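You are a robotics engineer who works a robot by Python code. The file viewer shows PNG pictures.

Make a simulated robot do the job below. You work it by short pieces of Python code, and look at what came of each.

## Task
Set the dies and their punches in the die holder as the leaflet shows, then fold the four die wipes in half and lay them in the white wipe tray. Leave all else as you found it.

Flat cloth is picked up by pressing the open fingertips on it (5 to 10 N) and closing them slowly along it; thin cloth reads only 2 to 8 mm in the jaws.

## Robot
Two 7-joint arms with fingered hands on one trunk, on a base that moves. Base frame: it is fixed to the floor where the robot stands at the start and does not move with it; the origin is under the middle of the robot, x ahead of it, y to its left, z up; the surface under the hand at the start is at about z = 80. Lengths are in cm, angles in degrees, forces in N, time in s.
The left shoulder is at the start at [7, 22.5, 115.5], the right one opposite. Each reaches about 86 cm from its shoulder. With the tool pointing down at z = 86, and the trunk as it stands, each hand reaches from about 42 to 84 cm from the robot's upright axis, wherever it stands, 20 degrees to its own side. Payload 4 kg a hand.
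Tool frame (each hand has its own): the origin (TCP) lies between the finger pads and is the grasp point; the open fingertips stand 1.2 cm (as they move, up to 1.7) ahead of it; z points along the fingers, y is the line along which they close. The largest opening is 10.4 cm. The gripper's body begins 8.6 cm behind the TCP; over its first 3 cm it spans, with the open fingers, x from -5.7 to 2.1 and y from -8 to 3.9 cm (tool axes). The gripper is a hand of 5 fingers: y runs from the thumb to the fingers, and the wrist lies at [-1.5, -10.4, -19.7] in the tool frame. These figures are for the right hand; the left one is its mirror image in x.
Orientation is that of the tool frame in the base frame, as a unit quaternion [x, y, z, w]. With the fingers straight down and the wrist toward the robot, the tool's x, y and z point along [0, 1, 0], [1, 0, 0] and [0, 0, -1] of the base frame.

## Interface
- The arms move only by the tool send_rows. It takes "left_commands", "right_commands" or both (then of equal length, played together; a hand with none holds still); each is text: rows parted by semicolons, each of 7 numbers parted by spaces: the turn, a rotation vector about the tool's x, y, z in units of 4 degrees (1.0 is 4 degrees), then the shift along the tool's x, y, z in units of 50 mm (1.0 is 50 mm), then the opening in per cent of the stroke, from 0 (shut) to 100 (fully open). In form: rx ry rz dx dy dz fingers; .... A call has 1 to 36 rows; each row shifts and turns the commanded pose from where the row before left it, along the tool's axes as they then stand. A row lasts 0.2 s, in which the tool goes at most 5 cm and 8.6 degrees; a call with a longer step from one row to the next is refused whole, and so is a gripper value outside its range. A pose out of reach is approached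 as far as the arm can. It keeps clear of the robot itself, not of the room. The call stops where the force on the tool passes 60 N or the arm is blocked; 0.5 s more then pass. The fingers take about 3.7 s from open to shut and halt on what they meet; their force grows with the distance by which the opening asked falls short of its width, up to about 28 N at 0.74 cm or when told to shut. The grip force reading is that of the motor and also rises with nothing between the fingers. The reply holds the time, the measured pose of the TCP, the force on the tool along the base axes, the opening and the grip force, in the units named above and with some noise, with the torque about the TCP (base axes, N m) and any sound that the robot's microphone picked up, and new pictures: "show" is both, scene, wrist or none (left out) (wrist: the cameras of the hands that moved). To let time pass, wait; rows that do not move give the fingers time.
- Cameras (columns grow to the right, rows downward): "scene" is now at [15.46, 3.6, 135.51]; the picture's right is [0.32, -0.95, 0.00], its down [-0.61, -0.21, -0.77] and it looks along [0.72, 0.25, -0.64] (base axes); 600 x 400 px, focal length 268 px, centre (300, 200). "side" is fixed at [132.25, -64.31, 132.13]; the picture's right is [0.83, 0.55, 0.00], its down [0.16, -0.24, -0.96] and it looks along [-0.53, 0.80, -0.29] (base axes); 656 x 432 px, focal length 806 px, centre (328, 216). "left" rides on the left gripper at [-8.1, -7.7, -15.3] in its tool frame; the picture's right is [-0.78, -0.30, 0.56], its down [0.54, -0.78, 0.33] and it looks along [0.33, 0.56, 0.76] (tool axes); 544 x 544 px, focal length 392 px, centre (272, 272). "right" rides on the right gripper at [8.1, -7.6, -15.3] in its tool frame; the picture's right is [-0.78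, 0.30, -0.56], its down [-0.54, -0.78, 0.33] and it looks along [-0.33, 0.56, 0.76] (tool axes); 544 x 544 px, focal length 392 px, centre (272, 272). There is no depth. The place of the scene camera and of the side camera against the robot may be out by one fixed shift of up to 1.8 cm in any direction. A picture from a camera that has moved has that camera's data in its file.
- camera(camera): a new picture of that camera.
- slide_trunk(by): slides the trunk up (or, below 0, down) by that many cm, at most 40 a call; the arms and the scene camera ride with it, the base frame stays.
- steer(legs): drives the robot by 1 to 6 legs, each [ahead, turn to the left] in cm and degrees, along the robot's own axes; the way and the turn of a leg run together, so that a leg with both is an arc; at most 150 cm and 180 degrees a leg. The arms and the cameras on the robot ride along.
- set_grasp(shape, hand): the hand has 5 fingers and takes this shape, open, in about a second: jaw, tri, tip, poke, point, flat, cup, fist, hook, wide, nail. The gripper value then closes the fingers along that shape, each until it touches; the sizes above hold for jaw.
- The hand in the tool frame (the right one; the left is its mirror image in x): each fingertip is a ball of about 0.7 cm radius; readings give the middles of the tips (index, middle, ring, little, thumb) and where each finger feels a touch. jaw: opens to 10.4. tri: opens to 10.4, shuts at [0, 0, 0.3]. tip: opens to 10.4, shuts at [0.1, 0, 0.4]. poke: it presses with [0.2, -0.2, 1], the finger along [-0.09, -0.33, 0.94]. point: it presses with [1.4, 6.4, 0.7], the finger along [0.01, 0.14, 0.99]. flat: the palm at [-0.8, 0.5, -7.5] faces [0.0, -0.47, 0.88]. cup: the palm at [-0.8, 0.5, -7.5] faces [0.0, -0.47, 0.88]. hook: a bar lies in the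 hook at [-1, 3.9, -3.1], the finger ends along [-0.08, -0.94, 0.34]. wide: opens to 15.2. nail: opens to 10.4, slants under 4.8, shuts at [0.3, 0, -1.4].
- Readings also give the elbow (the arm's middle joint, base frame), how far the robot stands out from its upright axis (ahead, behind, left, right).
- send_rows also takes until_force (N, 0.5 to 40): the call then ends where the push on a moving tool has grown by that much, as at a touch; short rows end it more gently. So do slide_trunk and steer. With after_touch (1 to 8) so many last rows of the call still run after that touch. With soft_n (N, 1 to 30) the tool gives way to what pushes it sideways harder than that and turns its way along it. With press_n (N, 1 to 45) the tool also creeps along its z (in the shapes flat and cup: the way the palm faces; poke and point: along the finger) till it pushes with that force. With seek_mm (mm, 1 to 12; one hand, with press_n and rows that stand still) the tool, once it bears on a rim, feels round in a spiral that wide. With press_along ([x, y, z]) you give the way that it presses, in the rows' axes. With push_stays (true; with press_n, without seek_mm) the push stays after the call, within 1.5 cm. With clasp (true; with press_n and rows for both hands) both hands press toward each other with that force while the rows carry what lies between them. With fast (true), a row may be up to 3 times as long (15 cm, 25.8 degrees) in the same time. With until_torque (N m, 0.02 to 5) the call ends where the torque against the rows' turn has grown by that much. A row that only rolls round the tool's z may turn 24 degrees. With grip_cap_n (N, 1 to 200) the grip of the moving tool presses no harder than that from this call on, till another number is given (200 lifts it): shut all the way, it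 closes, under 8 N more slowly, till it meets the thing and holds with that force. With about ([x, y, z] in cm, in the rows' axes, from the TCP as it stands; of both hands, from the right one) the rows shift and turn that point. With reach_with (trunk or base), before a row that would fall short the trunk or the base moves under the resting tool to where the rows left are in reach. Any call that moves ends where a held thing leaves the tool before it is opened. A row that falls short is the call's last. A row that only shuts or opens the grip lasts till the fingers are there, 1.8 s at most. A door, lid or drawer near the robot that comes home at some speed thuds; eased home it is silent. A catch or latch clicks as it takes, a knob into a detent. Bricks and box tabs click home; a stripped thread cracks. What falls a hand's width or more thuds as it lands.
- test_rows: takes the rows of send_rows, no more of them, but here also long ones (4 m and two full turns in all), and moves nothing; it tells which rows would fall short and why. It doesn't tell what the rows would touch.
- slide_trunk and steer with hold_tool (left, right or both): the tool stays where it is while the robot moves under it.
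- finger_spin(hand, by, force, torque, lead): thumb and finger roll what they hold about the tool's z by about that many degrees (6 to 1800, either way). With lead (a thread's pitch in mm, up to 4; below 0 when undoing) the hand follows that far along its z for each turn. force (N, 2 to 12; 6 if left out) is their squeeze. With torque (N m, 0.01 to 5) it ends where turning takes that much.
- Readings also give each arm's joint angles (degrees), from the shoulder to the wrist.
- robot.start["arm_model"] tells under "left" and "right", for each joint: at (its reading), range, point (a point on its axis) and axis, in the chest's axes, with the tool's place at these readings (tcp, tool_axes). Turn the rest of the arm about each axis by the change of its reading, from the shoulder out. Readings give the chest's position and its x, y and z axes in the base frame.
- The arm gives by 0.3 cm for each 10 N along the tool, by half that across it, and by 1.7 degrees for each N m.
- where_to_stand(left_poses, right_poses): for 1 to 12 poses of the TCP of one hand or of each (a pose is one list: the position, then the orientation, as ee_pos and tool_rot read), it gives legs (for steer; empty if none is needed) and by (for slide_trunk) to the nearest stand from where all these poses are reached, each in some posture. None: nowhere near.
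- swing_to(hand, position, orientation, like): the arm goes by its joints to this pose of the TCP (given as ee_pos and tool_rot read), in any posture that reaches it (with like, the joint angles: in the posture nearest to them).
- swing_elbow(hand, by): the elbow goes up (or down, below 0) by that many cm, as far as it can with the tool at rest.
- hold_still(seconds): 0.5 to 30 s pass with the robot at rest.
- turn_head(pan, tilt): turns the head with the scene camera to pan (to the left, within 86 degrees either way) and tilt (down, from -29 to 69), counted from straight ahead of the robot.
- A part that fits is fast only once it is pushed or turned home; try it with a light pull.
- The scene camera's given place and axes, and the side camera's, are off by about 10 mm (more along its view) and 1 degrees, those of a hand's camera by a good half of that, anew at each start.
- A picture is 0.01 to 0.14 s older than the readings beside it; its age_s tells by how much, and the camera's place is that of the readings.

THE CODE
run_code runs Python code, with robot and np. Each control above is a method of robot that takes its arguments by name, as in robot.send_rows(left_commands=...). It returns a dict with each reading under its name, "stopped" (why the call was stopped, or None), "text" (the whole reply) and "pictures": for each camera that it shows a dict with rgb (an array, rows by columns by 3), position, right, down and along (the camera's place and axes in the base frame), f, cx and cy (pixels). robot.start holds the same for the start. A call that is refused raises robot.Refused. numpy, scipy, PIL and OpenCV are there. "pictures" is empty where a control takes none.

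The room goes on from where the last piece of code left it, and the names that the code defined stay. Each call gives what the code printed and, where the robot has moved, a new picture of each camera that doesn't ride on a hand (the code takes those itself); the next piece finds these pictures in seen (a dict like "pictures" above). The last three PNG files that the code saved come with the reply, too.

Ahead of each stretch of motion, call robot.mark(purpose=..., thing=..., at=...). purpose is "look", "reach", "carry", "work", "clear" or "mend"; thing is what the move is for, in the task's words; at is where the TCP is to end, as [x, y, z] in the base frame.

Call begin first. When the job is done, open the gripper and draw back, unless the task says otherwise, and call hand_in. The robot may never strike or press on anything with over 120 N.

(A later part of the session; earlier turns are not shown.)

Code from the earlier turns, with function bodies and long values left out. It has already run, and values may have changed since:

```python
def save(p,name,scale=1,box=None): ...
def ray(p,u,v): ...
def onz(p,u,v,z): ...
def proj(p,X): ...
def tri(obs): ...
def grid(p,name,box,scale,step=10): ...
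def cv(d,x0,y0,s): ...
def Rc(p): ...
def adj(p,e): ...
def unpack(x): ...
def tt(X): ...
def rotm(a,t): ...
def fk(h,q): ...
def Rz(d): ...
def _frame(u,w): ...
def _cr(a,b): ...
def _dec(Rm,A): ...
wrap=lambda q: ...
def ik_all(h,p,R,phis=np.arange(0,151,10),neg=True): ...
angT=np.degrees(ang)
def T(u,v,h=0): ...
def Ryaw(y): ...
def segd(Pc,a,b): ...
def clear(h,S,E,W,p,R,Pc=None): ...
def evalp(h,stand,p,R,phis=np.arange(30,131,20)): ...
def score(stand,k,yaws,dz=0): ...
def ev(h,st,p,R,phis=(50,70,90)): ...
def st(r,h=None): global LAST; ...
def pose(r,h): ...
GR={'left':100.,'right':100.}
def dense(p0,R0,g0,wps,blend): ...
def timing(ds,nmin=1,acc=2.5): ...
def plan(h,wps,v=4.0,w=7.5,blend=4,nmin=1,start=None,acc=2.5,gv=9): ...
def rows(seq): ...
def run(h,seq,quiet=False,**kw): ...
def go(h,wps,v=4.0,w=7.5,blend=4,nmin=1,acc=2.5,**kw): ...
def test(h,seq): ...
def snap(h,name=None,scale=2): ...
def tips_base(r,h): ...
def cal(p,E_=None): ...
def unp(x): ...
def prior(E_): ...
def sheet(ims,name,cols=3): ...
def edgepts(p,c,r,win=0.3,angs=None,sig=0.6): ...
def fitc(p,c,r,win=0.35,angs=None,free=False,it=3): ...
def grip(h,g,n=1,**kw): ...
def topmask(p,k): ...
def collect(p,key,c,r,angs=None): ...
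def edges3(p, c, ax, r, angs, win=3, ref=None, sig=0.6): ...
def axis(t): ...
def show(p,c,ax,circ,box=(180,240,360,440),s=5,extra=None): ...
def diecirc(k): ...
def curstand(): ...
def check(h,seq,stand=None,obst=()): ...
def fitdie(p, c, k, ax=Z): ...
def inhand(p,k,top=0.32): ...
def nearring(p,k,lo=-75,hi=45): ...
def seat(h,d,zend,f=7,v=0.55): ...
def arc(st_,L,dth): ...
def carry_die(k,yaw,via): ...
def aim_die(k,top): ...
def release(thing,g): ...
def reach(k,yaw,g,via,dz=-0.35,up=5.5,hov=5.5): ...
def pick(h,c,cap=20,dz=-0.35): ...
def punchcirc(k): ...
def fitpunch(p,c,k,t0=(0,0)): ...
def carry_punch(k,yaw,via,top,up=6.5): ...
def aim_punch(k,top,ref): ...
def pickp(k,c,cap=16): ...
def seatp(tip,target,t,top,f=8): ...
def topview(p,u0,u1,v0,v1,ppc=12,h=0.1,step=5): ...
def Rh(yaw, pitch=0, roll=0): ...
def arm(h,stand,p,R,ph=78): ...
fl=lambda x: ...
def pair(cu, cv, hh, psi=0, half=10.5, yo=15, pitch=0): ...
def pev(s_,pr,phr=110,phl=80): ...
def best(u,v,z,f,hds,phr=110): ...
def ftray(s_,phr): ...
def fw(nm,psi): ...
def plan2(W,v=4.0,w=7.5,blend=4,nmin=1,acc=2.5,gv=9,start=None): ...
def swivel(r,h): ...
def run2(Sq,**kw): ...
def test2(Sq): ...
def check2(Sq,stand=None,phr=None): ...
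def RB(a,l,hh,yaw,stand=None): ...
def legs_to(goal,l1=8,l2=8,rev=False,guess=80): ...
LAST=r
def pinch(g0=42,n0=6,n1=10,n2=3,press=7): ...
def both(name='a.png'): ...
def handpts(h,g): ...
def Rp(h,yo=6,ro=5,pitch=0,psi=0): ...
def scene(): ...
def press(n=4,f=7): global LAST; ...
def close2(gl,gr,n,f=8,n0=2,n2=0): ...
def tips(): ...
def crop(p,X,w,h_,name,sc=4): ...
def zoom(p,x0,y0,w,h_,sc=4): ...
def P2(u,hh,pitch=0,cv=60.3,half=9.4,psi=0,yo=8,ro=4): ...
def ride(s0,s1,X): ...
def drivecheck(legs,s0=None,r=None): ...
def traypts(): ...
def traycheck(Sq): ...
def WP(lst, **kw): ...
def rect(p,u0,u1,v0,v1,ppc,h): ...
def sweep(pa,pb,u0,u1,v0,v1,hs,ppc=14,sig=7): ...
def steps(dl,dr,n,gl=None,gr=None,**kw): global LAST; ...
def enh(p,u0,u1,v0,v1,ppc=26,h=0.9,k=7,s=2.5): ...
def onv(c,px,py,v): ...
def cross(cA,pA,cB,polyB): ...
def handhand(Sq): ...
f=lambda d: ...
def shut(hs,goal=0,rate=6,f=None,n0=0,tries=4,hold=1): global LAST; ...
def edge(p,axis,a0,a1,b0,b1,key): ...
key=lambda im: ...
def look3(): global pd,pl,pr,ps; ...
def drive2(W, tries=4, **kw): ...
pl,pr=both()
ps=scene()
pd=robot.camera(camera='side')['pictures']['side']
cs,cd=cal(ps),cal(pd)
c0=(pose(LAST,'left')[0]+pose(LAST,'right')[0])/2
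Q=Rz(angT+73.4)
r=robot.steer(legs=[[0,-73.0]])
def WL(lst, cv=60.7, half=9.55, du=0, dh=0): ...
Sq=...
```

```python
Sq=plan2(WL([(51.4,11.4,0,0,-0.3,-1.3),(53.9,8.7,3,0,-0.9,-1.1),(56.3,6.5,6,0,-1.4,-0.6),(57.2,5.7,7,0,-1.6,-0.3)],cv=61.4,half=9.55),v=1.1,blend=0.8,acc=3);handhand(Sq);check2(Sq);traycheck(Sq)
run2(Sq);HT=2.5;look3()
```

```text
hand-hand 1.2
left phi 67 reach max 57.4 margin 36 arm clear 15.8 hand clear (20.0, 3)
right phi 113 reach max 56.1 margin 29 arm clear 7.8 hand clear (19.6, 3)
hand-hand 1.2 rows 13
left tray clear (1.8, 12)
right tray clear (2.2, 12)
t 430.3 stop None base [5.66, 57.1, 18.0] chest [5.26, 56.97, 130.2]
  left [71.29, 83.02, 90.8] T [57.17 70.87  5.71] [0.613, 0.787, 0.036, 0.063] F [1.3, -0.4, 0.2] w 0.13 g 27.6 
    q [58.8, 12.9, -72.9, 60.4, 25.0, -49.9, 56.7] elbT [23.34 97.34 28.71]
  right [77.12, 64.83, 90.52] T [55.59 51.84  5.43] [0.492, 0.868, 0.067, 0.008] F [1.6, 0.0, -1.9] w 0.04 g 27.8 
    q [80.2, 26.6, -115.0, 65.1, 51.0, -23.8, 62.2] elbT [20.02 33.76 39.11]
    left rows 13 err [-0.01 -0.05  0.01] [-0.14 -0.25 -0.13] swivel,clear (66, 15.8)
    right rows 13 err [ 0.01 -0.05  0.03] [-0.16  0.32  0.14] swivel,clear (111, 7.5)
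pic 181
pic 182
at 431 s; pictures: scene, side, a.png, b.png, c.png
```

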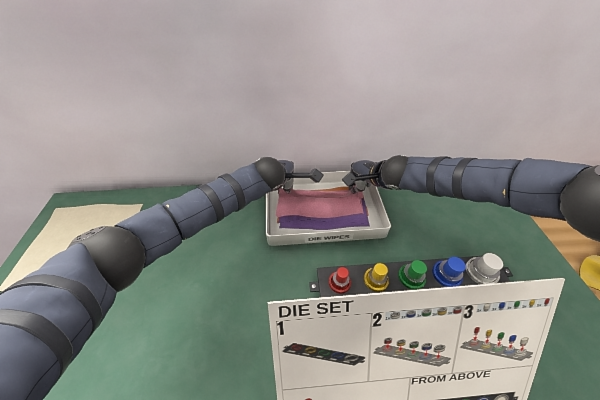

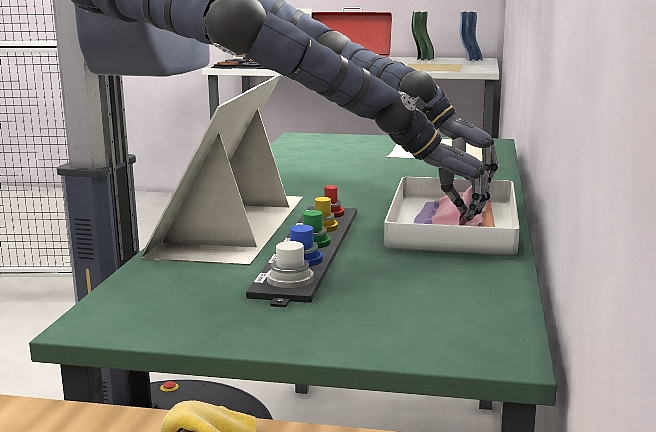

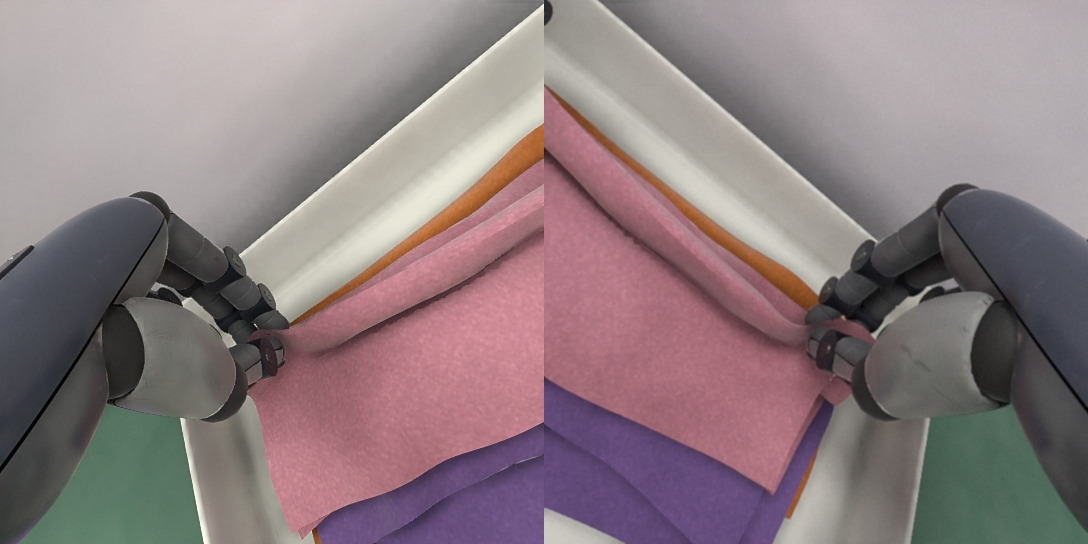

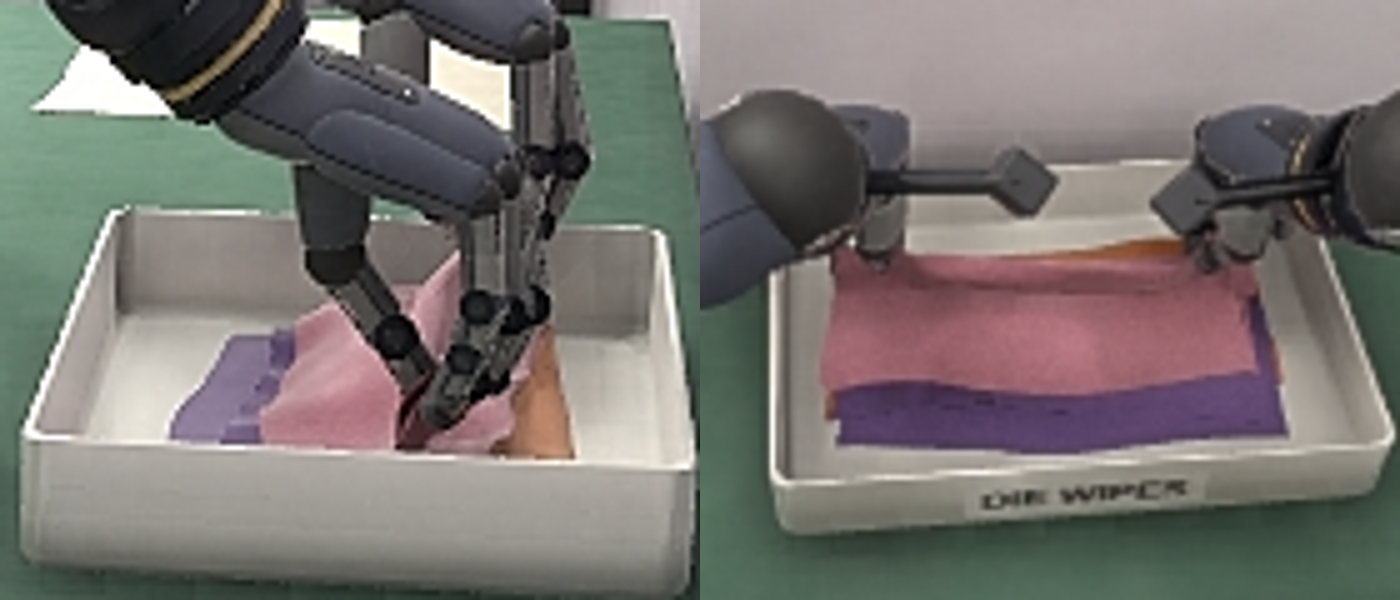

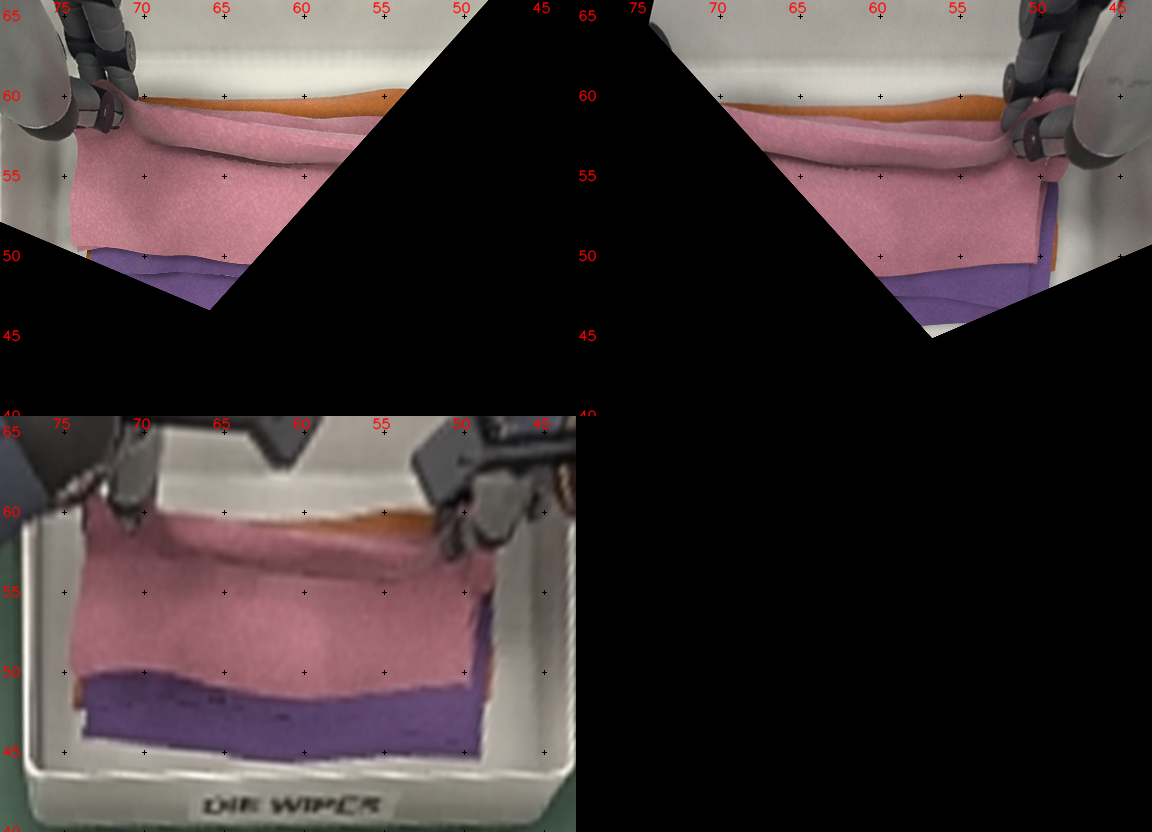

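```python
import inspect
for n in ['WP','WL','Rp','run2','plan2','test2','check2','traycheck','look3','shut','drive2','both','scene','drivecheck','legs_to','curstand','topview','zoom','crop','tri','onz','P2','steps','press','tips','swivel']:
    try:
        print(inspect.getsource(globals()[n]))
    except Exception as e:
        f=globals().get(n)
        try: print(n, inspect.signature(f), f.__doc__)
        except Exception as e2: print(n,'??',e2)
for h in ['left','right']:
    p,R=pose(h); print(h, tt(p).round(2), GR[h])
```

```text
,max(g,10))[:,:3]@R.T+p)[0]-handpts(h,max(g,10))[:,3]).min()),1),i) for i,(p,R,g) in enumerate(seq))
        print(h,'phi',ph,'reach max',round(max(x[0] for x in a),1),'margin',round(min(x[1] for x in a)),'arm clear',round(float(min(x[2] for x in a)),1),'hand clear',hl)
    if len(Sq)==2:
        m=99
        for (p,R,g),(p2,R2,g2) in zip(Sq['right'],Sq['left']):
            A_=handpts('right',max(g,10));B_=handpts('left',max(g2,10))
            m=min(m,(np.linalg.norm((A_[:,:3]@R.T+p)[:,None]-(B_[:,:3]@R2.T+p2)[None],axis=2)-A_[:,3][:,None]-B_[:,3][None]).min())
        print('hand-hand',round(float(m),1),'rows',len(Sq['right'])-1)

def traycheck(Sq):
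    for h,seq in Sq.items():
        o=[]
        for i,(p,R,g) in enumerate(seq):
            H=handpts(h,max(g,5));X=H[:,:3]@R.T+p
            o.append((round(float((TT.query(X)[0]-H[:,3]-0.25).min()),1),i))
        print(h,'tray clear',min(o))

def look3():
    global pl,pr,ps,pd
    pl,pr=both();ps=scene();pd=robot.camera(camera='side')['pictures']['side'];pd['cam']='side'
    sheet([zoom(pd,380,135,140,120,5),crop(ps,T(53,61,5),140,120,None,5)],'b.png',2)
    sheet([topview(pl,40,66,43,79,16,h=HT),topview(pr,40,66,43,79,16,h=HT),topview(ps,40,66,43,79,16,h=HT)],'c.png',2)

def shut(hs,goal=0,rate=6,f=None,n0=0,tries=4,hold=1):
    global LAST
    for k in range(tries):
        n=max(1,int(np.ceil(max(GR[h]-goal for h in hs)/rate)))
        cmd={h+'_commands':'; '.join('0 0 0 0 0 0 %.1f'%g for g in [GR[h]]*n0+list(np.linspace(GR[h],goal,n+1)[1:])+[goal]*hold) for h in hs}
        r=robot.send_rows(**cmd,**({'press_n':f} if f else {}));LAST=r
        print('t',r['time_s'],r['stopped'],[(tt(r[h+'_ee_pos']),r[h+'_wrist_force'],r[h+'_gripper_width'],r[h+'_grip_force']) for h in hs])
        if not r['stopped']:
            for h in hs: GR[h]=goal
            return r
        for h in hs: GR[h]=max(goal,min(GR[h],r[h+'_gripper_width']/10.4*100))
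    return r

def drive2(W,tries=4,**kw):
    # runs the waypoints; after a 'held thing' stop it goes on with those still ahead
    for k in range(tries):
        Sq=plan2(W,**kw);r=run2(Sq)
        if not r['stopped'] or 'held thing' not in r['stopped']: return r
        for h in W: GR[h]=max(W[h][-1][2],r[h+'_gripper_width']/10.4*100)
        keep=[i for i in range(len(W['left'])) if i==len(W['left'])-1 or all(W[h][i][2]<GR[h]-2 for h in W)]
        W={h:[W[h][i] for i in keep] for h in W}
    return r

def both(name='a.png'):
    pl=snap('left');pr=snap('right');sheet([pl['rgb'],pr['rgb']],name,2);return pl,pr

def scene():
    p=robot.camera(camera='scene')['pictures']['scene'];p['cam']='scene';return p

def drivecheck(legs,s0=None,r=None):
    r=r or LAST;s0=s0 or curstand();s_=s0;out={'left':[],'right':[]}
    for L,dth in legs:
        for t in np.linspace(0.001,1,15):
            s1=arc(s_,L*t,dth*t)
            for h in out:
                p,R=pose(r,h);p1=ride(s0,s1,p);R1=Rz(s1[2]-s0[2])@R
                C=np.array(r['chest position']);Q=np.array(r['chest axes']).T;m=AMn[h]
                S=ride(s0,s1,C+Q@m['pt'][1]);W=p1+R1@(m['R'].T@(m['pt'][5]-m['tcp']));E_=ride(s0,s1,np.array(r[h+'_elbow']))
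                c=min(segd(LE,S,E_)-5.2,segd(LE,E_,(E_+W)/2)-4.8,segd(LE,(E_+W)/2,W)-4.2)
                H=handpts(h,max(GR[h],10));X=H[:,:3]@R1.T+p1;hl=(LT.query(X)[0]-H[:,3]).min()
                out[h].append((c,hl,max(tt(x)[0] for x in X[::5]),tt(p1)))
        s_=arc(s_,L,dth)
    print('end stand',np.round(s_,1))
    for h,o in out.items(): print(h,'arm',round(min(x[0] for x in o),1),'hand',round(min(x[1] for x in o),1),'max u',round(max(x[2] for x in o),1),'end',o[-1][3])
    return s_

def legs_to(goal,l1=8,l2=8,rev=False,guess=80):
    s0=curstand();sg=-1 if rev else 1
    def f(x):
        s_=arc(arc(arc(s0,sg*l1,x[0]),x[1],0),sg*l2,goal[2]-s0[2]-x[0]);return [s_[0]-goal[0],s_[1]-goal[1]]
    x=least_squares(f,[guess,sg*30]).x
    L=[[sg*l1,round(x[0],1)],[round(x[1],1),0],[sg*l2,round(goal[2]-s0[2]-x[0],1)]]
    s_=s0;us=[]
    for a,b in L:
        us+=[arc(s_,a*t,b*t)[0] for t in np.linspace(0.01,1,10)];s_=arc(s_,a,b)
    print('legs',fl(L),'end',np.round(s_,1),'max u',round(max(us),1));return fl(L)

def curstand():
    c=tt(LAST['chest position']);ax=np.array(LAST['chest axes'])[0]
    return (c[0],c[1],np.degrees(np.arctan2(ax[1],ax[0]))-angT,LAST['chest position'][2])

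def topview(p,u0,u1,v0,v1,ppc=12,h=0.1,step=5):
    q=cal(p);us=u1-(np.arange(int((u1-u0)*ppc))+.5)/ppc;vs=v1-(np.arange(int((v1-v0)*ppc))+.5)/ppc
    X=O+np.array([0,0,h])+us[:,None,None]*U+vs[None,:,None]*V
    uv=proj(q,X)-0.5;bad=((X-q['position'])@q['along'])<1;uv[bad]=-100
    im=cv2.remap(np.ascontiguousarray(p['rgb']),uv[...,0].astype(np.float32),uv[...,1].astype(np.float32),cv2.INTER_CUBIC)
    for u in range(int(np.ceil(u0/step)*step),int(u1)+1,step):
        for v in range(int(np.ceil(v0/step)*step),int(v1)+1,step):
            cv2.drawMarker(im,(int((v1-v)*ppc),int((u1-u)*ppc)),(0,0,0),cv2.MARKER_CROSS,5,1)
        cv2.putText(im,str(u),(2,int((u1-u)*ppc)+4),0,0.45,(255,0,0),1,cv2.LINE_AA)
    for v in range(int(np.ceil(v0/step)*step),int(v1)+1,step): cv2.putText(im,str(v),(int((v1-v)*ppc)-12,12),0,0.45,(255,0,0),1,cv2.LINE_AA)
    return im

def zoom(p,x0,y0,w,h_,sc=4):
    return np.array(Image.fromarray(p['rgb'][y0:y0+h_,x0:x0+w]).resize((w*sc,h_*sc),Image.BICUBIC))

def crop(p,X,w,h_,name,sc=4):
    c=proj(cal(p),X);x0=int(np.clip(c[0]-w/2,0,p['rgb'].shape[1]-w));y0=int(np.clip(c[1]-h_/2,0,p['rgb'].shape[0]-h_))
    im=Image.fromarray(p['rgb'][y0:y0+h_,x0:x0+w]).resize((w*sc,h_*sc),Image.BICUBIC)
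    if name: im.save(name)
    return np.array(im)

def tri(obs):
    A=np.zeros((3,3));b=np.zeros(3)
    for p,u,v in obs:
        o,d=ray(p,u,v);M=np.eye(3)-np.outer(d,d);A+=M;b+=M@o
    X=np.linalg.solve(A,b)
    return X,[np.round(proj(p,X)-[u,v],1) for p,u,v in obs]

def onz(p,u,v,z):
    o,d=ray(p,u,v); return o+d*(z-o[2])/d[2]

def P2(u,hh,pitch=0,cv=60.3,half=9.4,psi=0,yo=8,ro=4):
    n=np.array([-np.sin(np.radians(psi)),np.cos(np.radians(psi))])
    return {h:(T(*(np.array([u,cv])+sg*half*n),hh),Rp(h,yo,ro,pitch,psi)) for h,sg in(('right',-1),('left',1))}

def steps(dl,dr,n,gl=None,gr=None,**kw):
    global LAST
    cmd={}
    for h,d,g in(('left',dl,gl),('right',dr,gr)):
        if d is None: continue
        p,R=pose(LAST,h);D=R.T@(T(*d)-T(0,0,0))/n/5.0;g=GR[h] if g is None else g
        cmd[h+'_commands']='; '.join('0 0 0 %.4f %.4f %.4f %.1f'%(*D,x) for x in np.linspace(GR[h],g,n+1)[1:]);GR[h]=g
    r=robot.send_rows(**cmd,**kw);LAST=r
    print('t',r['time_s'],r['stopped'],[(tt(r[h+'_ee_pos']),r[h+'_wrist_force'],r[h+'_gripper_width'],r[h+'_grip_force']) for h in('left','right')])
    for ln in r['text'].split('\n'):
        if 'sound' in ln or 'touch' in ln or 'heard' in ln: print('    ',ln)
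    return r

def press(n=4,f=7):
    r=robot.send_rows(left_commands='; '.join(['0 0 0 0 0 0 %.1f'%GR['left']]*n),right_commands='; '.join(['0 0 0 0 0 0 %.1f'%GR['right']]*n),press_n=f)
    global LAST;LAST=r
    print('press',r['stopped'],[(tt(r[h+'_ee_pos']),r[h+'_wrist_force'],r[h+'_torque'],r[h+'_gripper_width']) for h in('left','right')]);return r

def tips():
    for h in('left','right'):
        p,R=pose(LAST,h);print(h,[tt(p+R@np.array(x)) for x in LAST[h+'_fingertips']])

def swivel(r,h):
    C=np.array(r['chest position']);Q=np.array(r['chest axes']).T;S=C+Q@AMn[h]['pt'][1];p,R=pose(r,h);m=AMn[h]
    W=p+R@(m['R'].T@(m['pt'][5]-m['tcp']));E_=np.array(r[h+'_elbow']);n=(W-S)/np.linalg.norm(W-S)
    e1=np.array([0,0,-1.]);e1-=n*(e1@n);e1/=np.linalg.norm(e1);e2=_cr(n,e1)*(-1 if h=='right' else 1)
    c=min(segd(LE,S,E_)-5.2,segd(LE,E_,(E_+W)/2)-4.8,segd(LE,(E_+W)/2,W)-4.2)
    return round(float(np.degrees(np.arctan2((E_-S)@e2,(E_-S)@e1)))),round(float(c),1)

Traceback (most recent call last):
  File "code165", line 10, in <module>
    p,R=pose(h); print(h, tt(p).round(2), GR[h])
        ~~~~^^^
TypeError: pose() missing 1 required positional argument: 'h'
at 431 s; pictures: none, as the robot has not moved
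```

```python
for h in ['left','right']:
    p,R=pose(LAST,h); print(h, tt(p), GR[h])
print(HT)
look3()
```

```text
left [57.17 70.87  5.71] 0.0
right [55.59 51.84  5.43] 0.0
2.5
pic 183
pic 184
at 435 s; pictures: a.png, b.png, c.png
```

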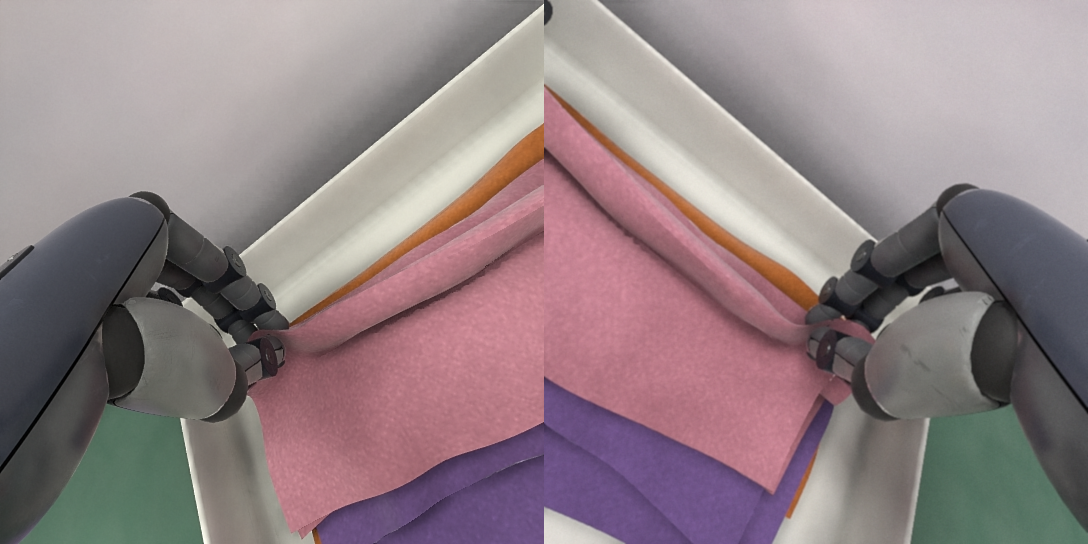

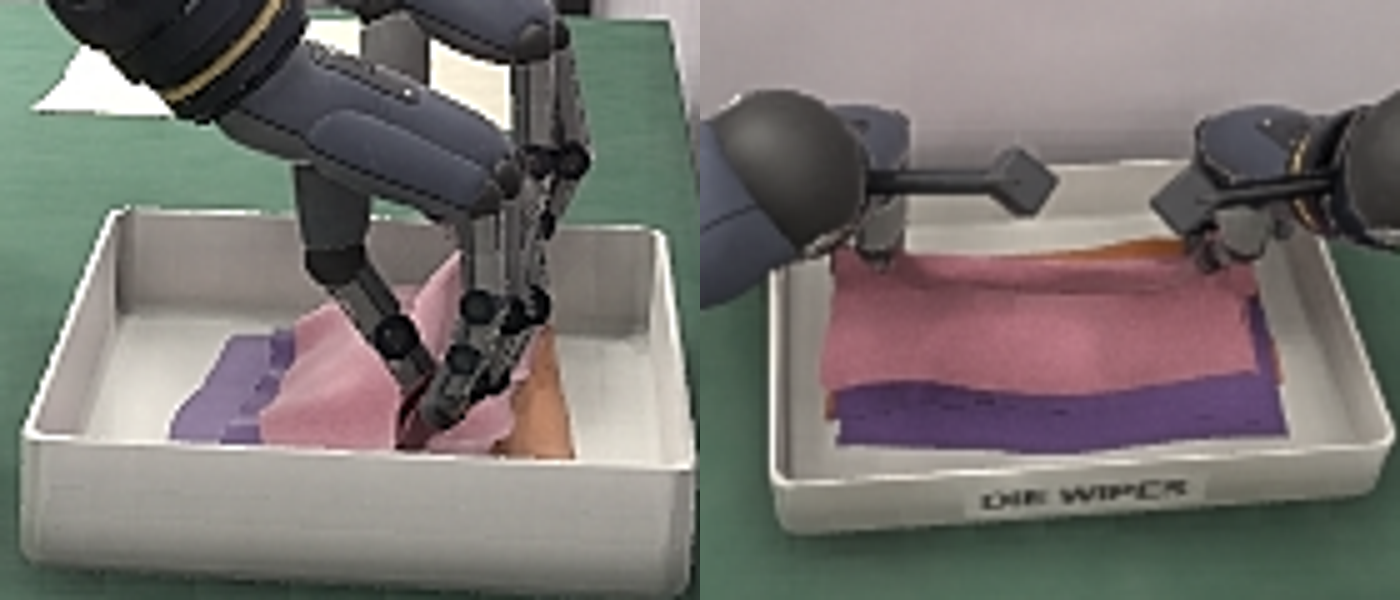

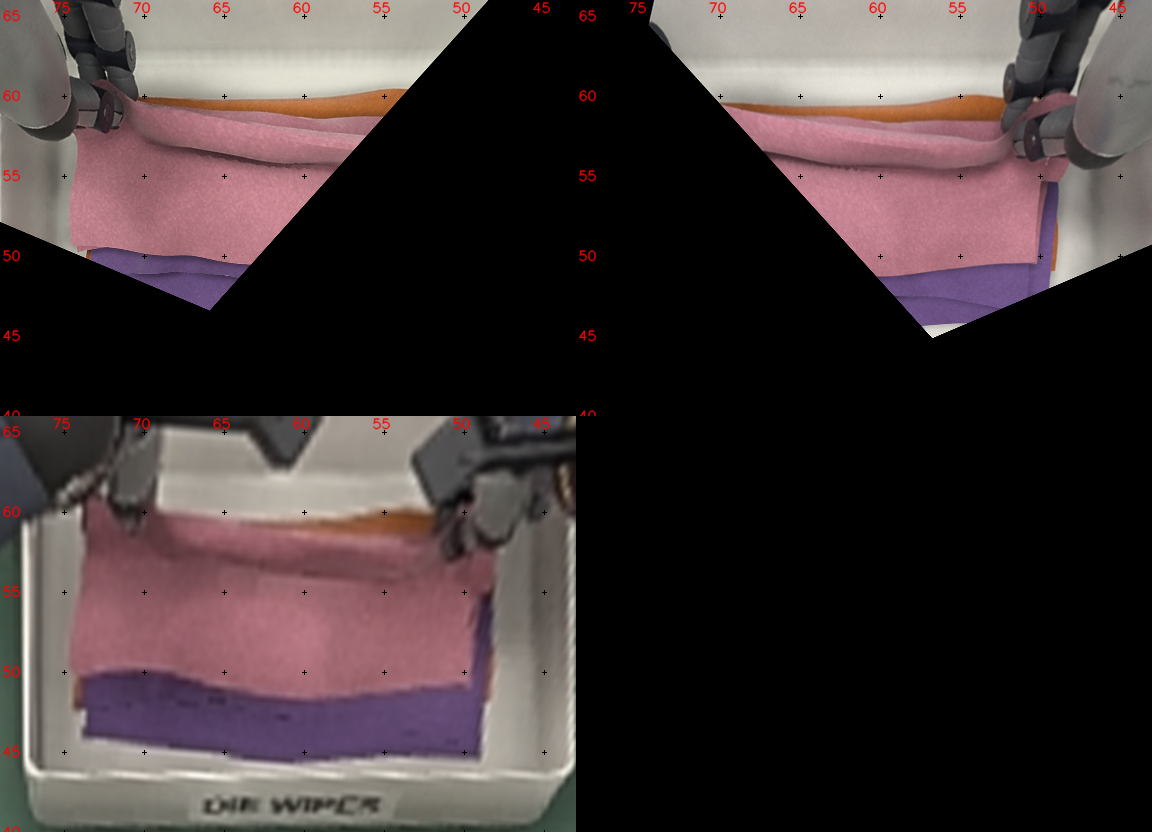

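```python
W=WL([(58.6,5.7,7,26,-1.5,-0.3),(60.2,6.2,7,28,-1.2,-0.3),(61.0,7.4,7,30,-1.0,-0.2),(59.5,11,6,45,-0.5,0),(54,14.5,4,62,0,0)],cv=61.35,half=9.55)
Sq=plan2(W,v=1.6,gv=6)
traycheck(Sq);check2(Sq);test2(Sq)
for h in Sq:
    print(h,'max u',max(tt(x)[0] for p,R,g in Sq[h] for x in (handpts(h,max(g,5))[::4,:3]@R.T+p)))
    print([ (tt(p).round(1).tolist(),round(g)) for p,R,g in Sq[h]])
```

```text
left tray clear (0.8, 7)
right tray clear (1.6, 7)
left phi 66 reach max 59.9 margin 31 arm clear 15.6 hand clear (21.7, 16)
right phi 111 reach max 59.3 margin 31 arm clear 7.4 hand clear (21.7, 16)
hand-hand 1.1 rows 16
every row is in reach
left max u 63.41415534205512
[([57.2, 70.9, 5.7], 0), ([57.2, 70.9, 5.7], 1), ([57.4, 70.9, 5.7], 5), ([57.7, 70.9, 5.7], 10), ([58.1, 70.9, 5.7], 16), ([58.4, 70.9, 5.7], 22), ([59.0, 70.9, 5.8], 27), ([60.2, 70.9, 6.4], 28), ([60.7, 70.9, 7.6], 30), ([60.4, 70.9, 8.7], 35), ([59.8, 70.9, 10.0], 41), ([58.8, 70.9, 11.2], 46), ([57.6, 70.9, 12.2], 51), ([56.3, 70.9, 13.0], 55), ([55.0, 70.9, 13.8], 59), ([54.3, 70.9, 14.3], 61), ([54.0, 70.9, 14.5], 62)]
right max u 62.59220226151205
[([55.6, 51.8, 5.4], 0), ([55.7, 51.8, 5.4], 1), ([55.9, 51.8, 5.4], 5), ([56.2, 51.8, 5.4], 10), ([56.5, 51.8, 5.4], 16), ([56.9, 51.8, 5.4], 22), ([57.6, 51.8, 5.5], 27), ([59.0, 51.8, 6.1], 28), ([59.7, 51.8, 7.4], 30), ([59.6, 51.8, 8.6], 35), ([59.2, 51.8, 10.0], 41), ([58.3, 51.8, 11.2], 46), ([57.3, 51.8, 12.2], 51), ([56.1, 51.8, 13.0], 55), ([54.9, 51.8, 13.8], 59), ([54.2, 51.8, 14.3], 61), ([54.0, 51.8, 14.5], 62)]
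at 438 s; pictures: scene, side
```

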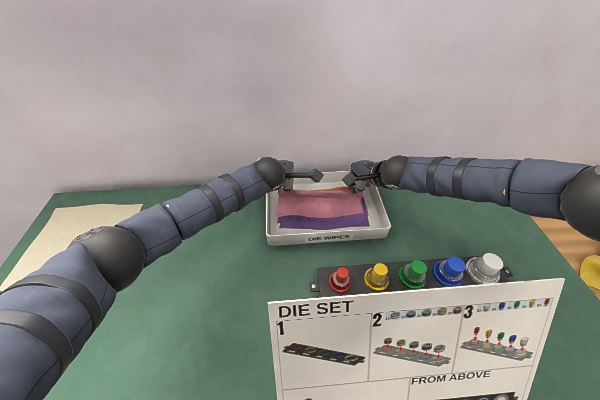

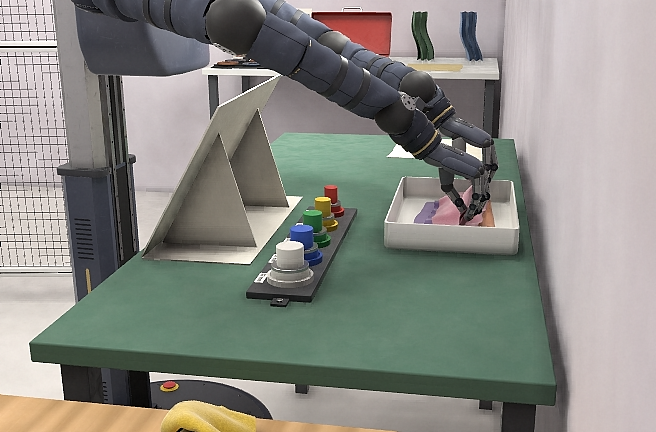

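```python
robot.mark(purpose='clear',thing='pink die wipe',at=T(60.5,61.35,7).round(1).tolist())
W=WL([(58.6,5.7,7,26,-1.5,-0.3),(60.2,6.2,7,28,-1.2,-0.3),(60.9,6.9,7,29,-1.0,-0.3)],cv=61.35,half=9.55)
Sq=plan2(W,v=1.2,gv=6)
traycheck(Sq)
r=run2(Sq)
look3()
```

```text
left tray clear (0.7, 8)
right tray clear (1.1, 10)
t 441.3 stop None base [5.66, 57.1, 18.0] chest [5.27, 56.98, 130.2]
  left [74.68, 84.41, 91.99] T [60.84 70.86  6.9 ] [0.61, 0.789, 0.038, 0.059] F [1.0, -0.9, 0.6] w 2.98 g 0.1 
    q [63.0, 7.7, -73.0, 47.7, 30.5, -45.5, 50.5] elbT [24.59 94.33 30.71]
  right [81.04, 66.45, 91.72] T [59.83 51.83  6.63] [0.492, 0.868, 0.071, 0.011] F [0.1, -0.4, -2.3] w 3.04 g 0.1 
    q [81.6, 19.3, -118.9, 51.0, 73.4, -19.2, 44.0] elbT [21.91 37.52 39.51]
    left rows 10 err [-0.05 -0.05  0.  ] [ 0.29 -0.02  0.31] swivel,clear (67, 15.7)
    right rows 10 err [-0.07 -0.01  0.03] [ 0.07 -0.21  0.12] swivel,clear (116, 8.5)
pic 185
pic 186
at 441 s; pictures: scene, side, a.png, b.png, c.png
```

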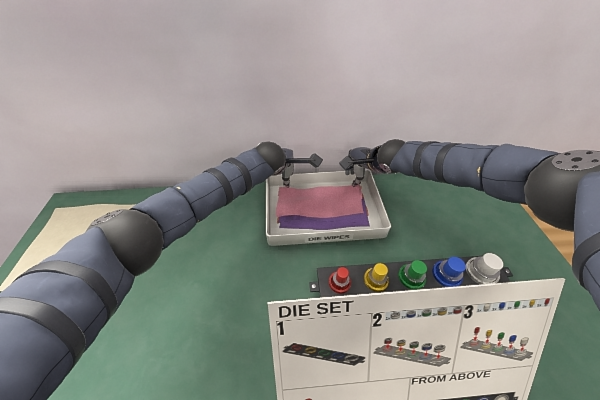

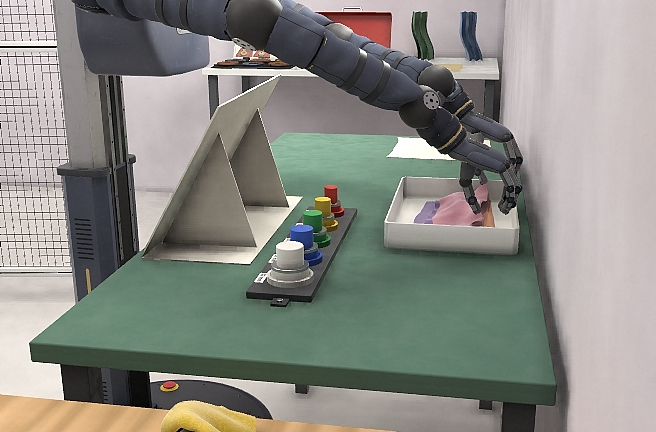

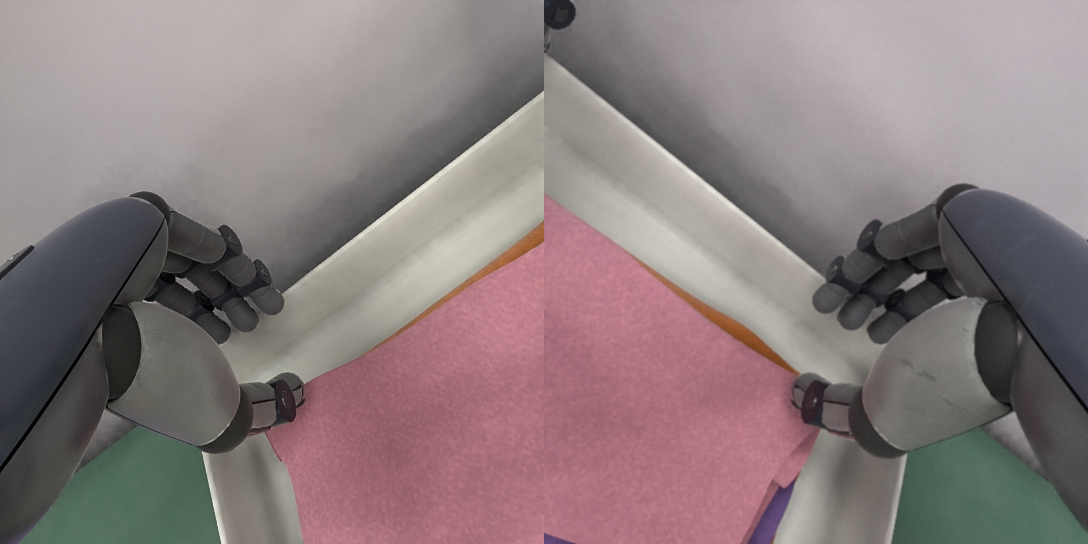

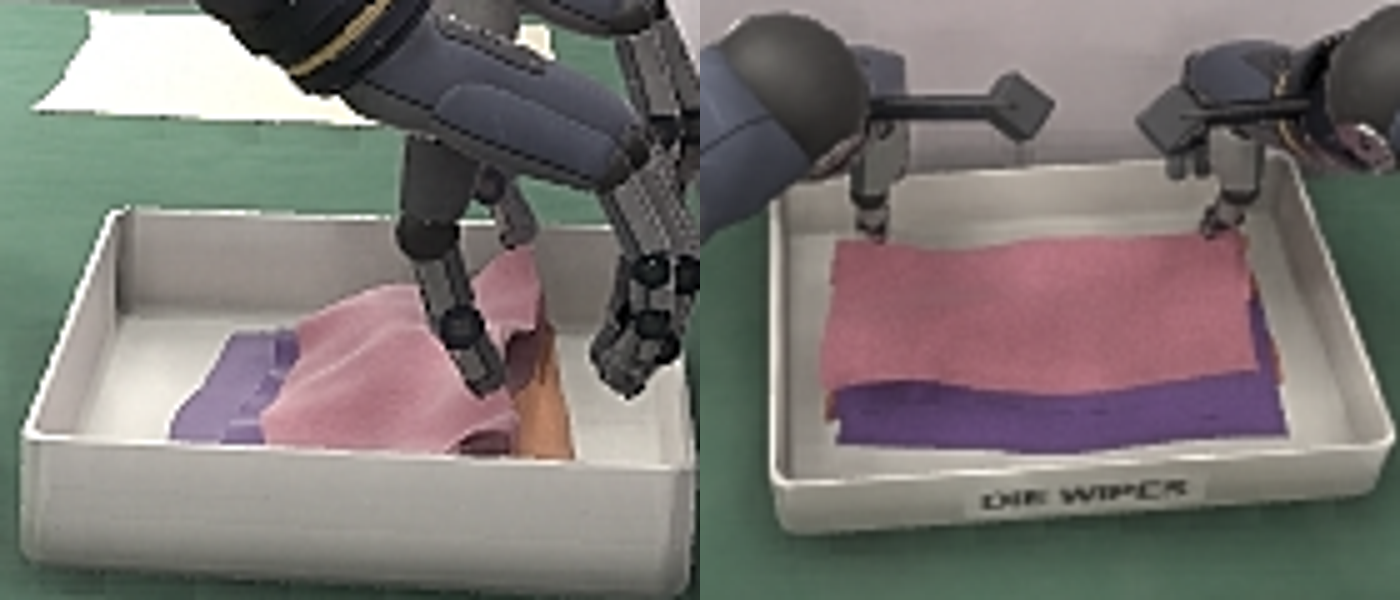

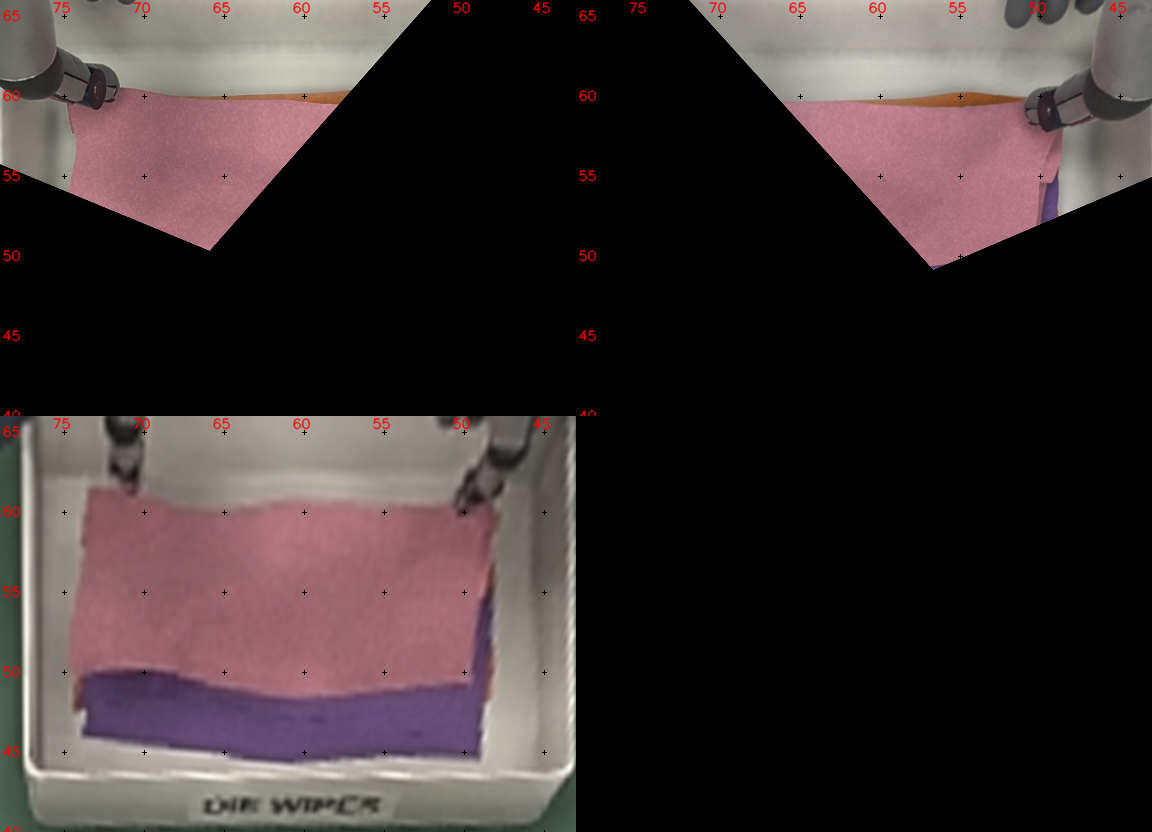

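```python
robot.mark(purpose='clear',thing='pink die wipe',at=T(55,61.35,14).round(1).tolist())
W=WL([(60.6,9.5,7,36,-0.8,-0.2),(58.5,12.5,6,48,-0.4,0),(55,14.5,4,60,0,0)],cv=61.35,half=9.55)
Sq=plan2(W,v=2.5,gv=8)
traycheck(Sq)
r=run2(Sq)
HT=3.5
look3()
```

```text
left tray clear (0.8, 0)
right tray clear (1.2, 0)
t 443.1 stop None base [5.66, 57.1, 18.0] chest [5.27, 56.99, 130.19]
  left [69.31, 82.3, 99.63] T [55.07 70.97 14.54] [0.612, 0.789, 0.012, 0.048] F [2.2, -0.5, -0.6] w 6.11 g 0.1 
    q [65.6, 17.9, -71.6, 74.2, 34.0, -64.0, 55.7] elbT [ 24.82 100.08  32.41]
  right [76.61, 64.57, 99.52] T [55.02 51.79 14.43] [0.495, 0.867, 0.051, -0.006] F [1.6, -0.2, -2.1] w 6.11 g 0.0 
    q [94.3, 29.4, -120.4, 74.5, 67.4, -29.5, 55.3] elbT [19.82 32.22 46.31]
    left rows 7 err [0.04 0.09 0.04] [-0.12  0.03 -0.  ] swivel,clear (68, 18.0)
    right rows 7 err [ 0.02  0.   -0.07] [ 0.2  -0.14 -0.12] swivel,clear (116, 14.0)
pic 187
pic 188
at 443 s; pictures: scene, side, a.png, b.png, c.png
```

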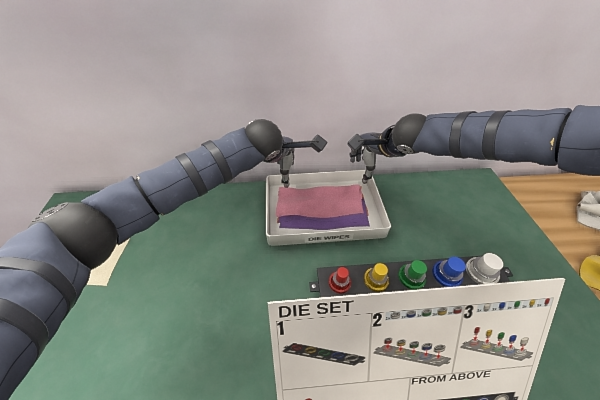

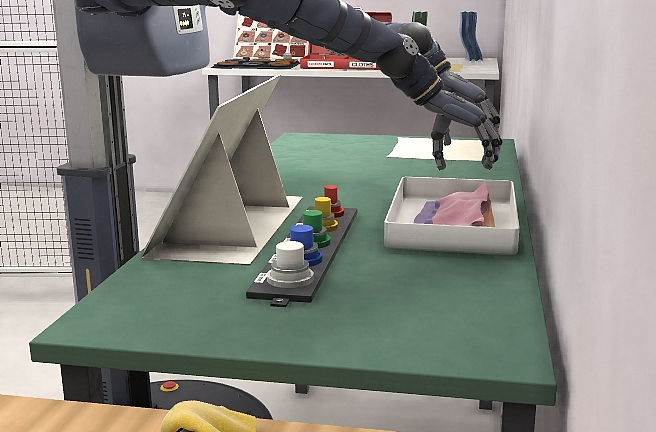

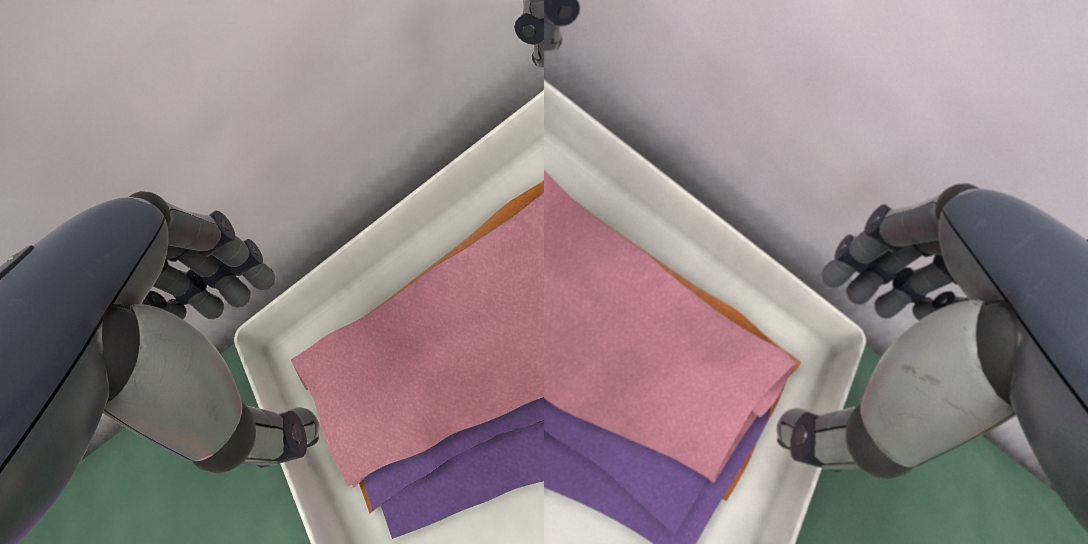

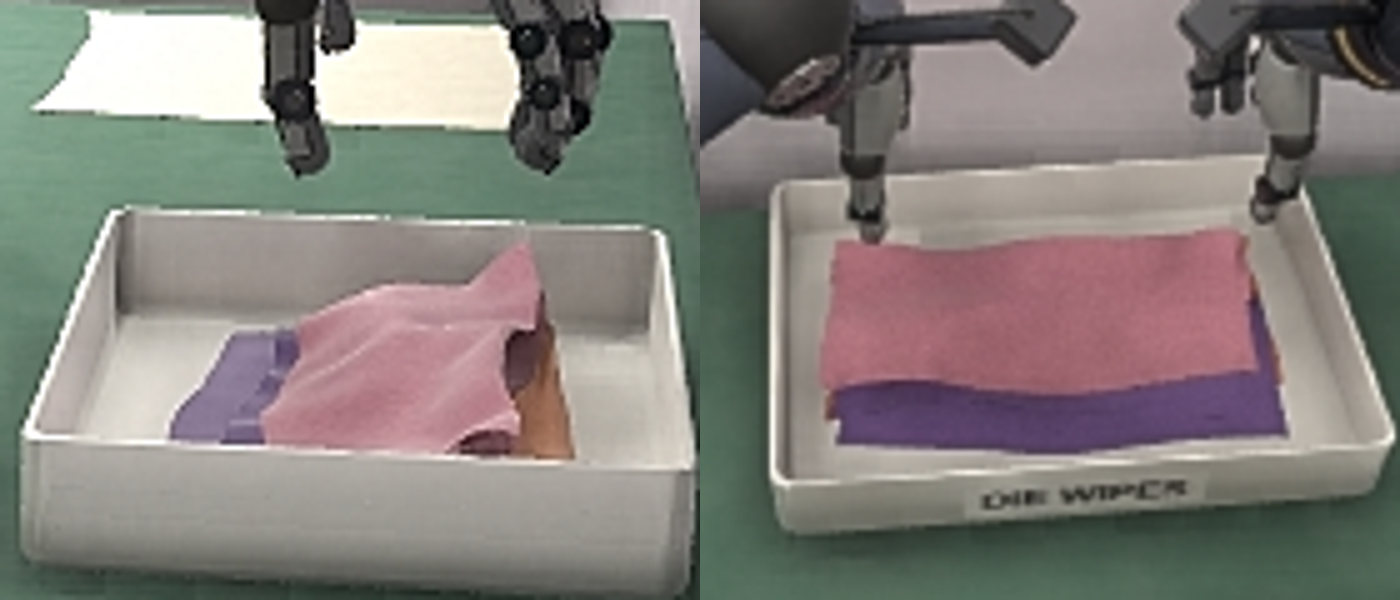

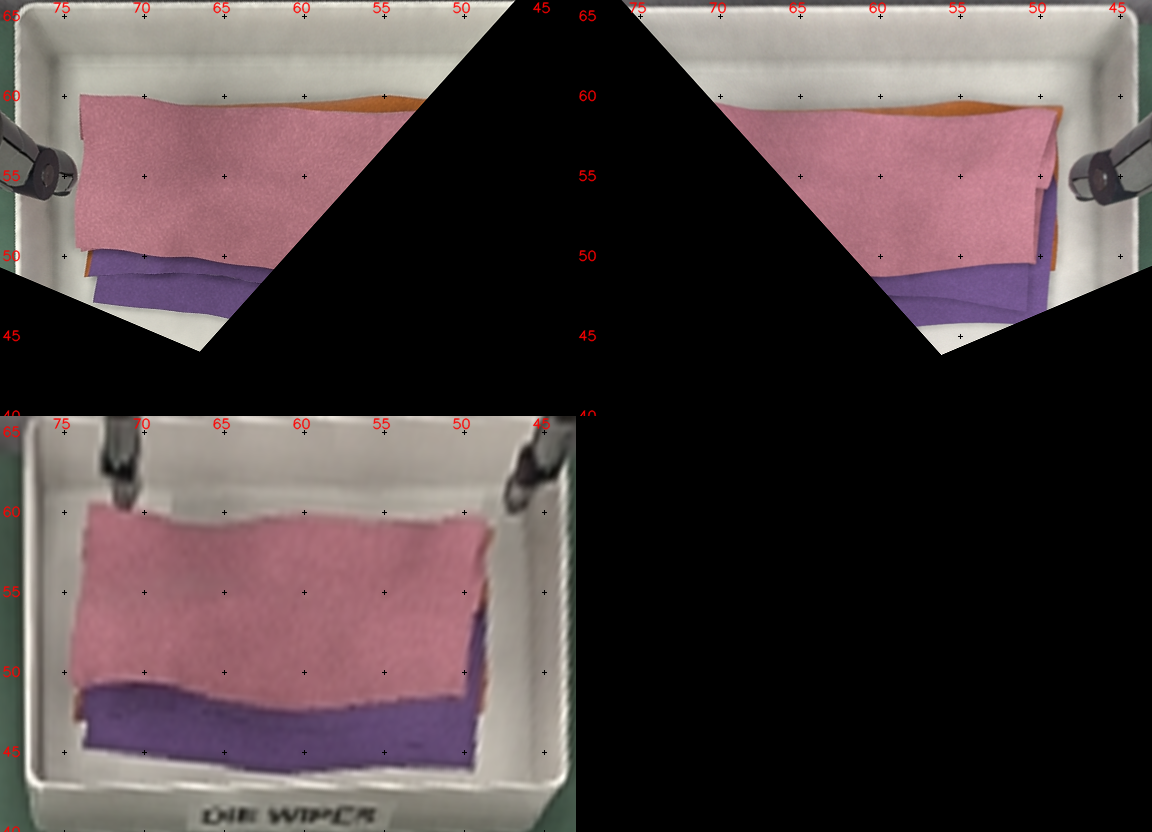

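```python
sheet([zoom(pl,270,330,140,170,6),zoom(pr,140,330,140,170,6)],'a.png',2)
sheet([zoom(pd,410,170,100,66,12)],'b.png',1)
c=proj(cal(ps),T(53,61,5));x0=int(c[0]-70);y0=int(c[1]-60);print(x0,y0)
S=lambda x,y:(x0+(x-700)/5,y0+y/5)
D=lambda x,y:(380+x/5,135+y/5)
for nm,obs in {'foldL':[(pl,291.5,360),(pd,*D(527,243)),(ps,*S(836,241))],
 'hemL':[(pl,347,487),(ps,*S(824,386))],
 'hemR':[(pr,713-544,483),(ps,*S(1256,370))],
 'foldR':[(pr,787-544,362),(pd,*D(512,400)),(ps,*S(1240,229))]}.items():
    X,e=tri([(cal(p),u,v) for p,u,v in obs]);print(nm,tt(X),e)
```

```text
252 139
foldL [59.   73.38  5.18] [array([0.4, 0.9]), array([0.1, 0.1]), array([ 0. , -0.2])]
hemL [50.72 74.68  1.9 ] [array([3.3, 0.2]), array([-0.6, -0.4])]
hemR [49.79 49.64  1.82] [array([2.1, 1.5]), array([-0.6,  0.1])]
foldR [58.02 49.68  5.34] [array([7.7, 0.4]), array([-2.3,  1.3]), array([-1.8, -0.4])]
at 443 s; pictures: a.png, b.png
```

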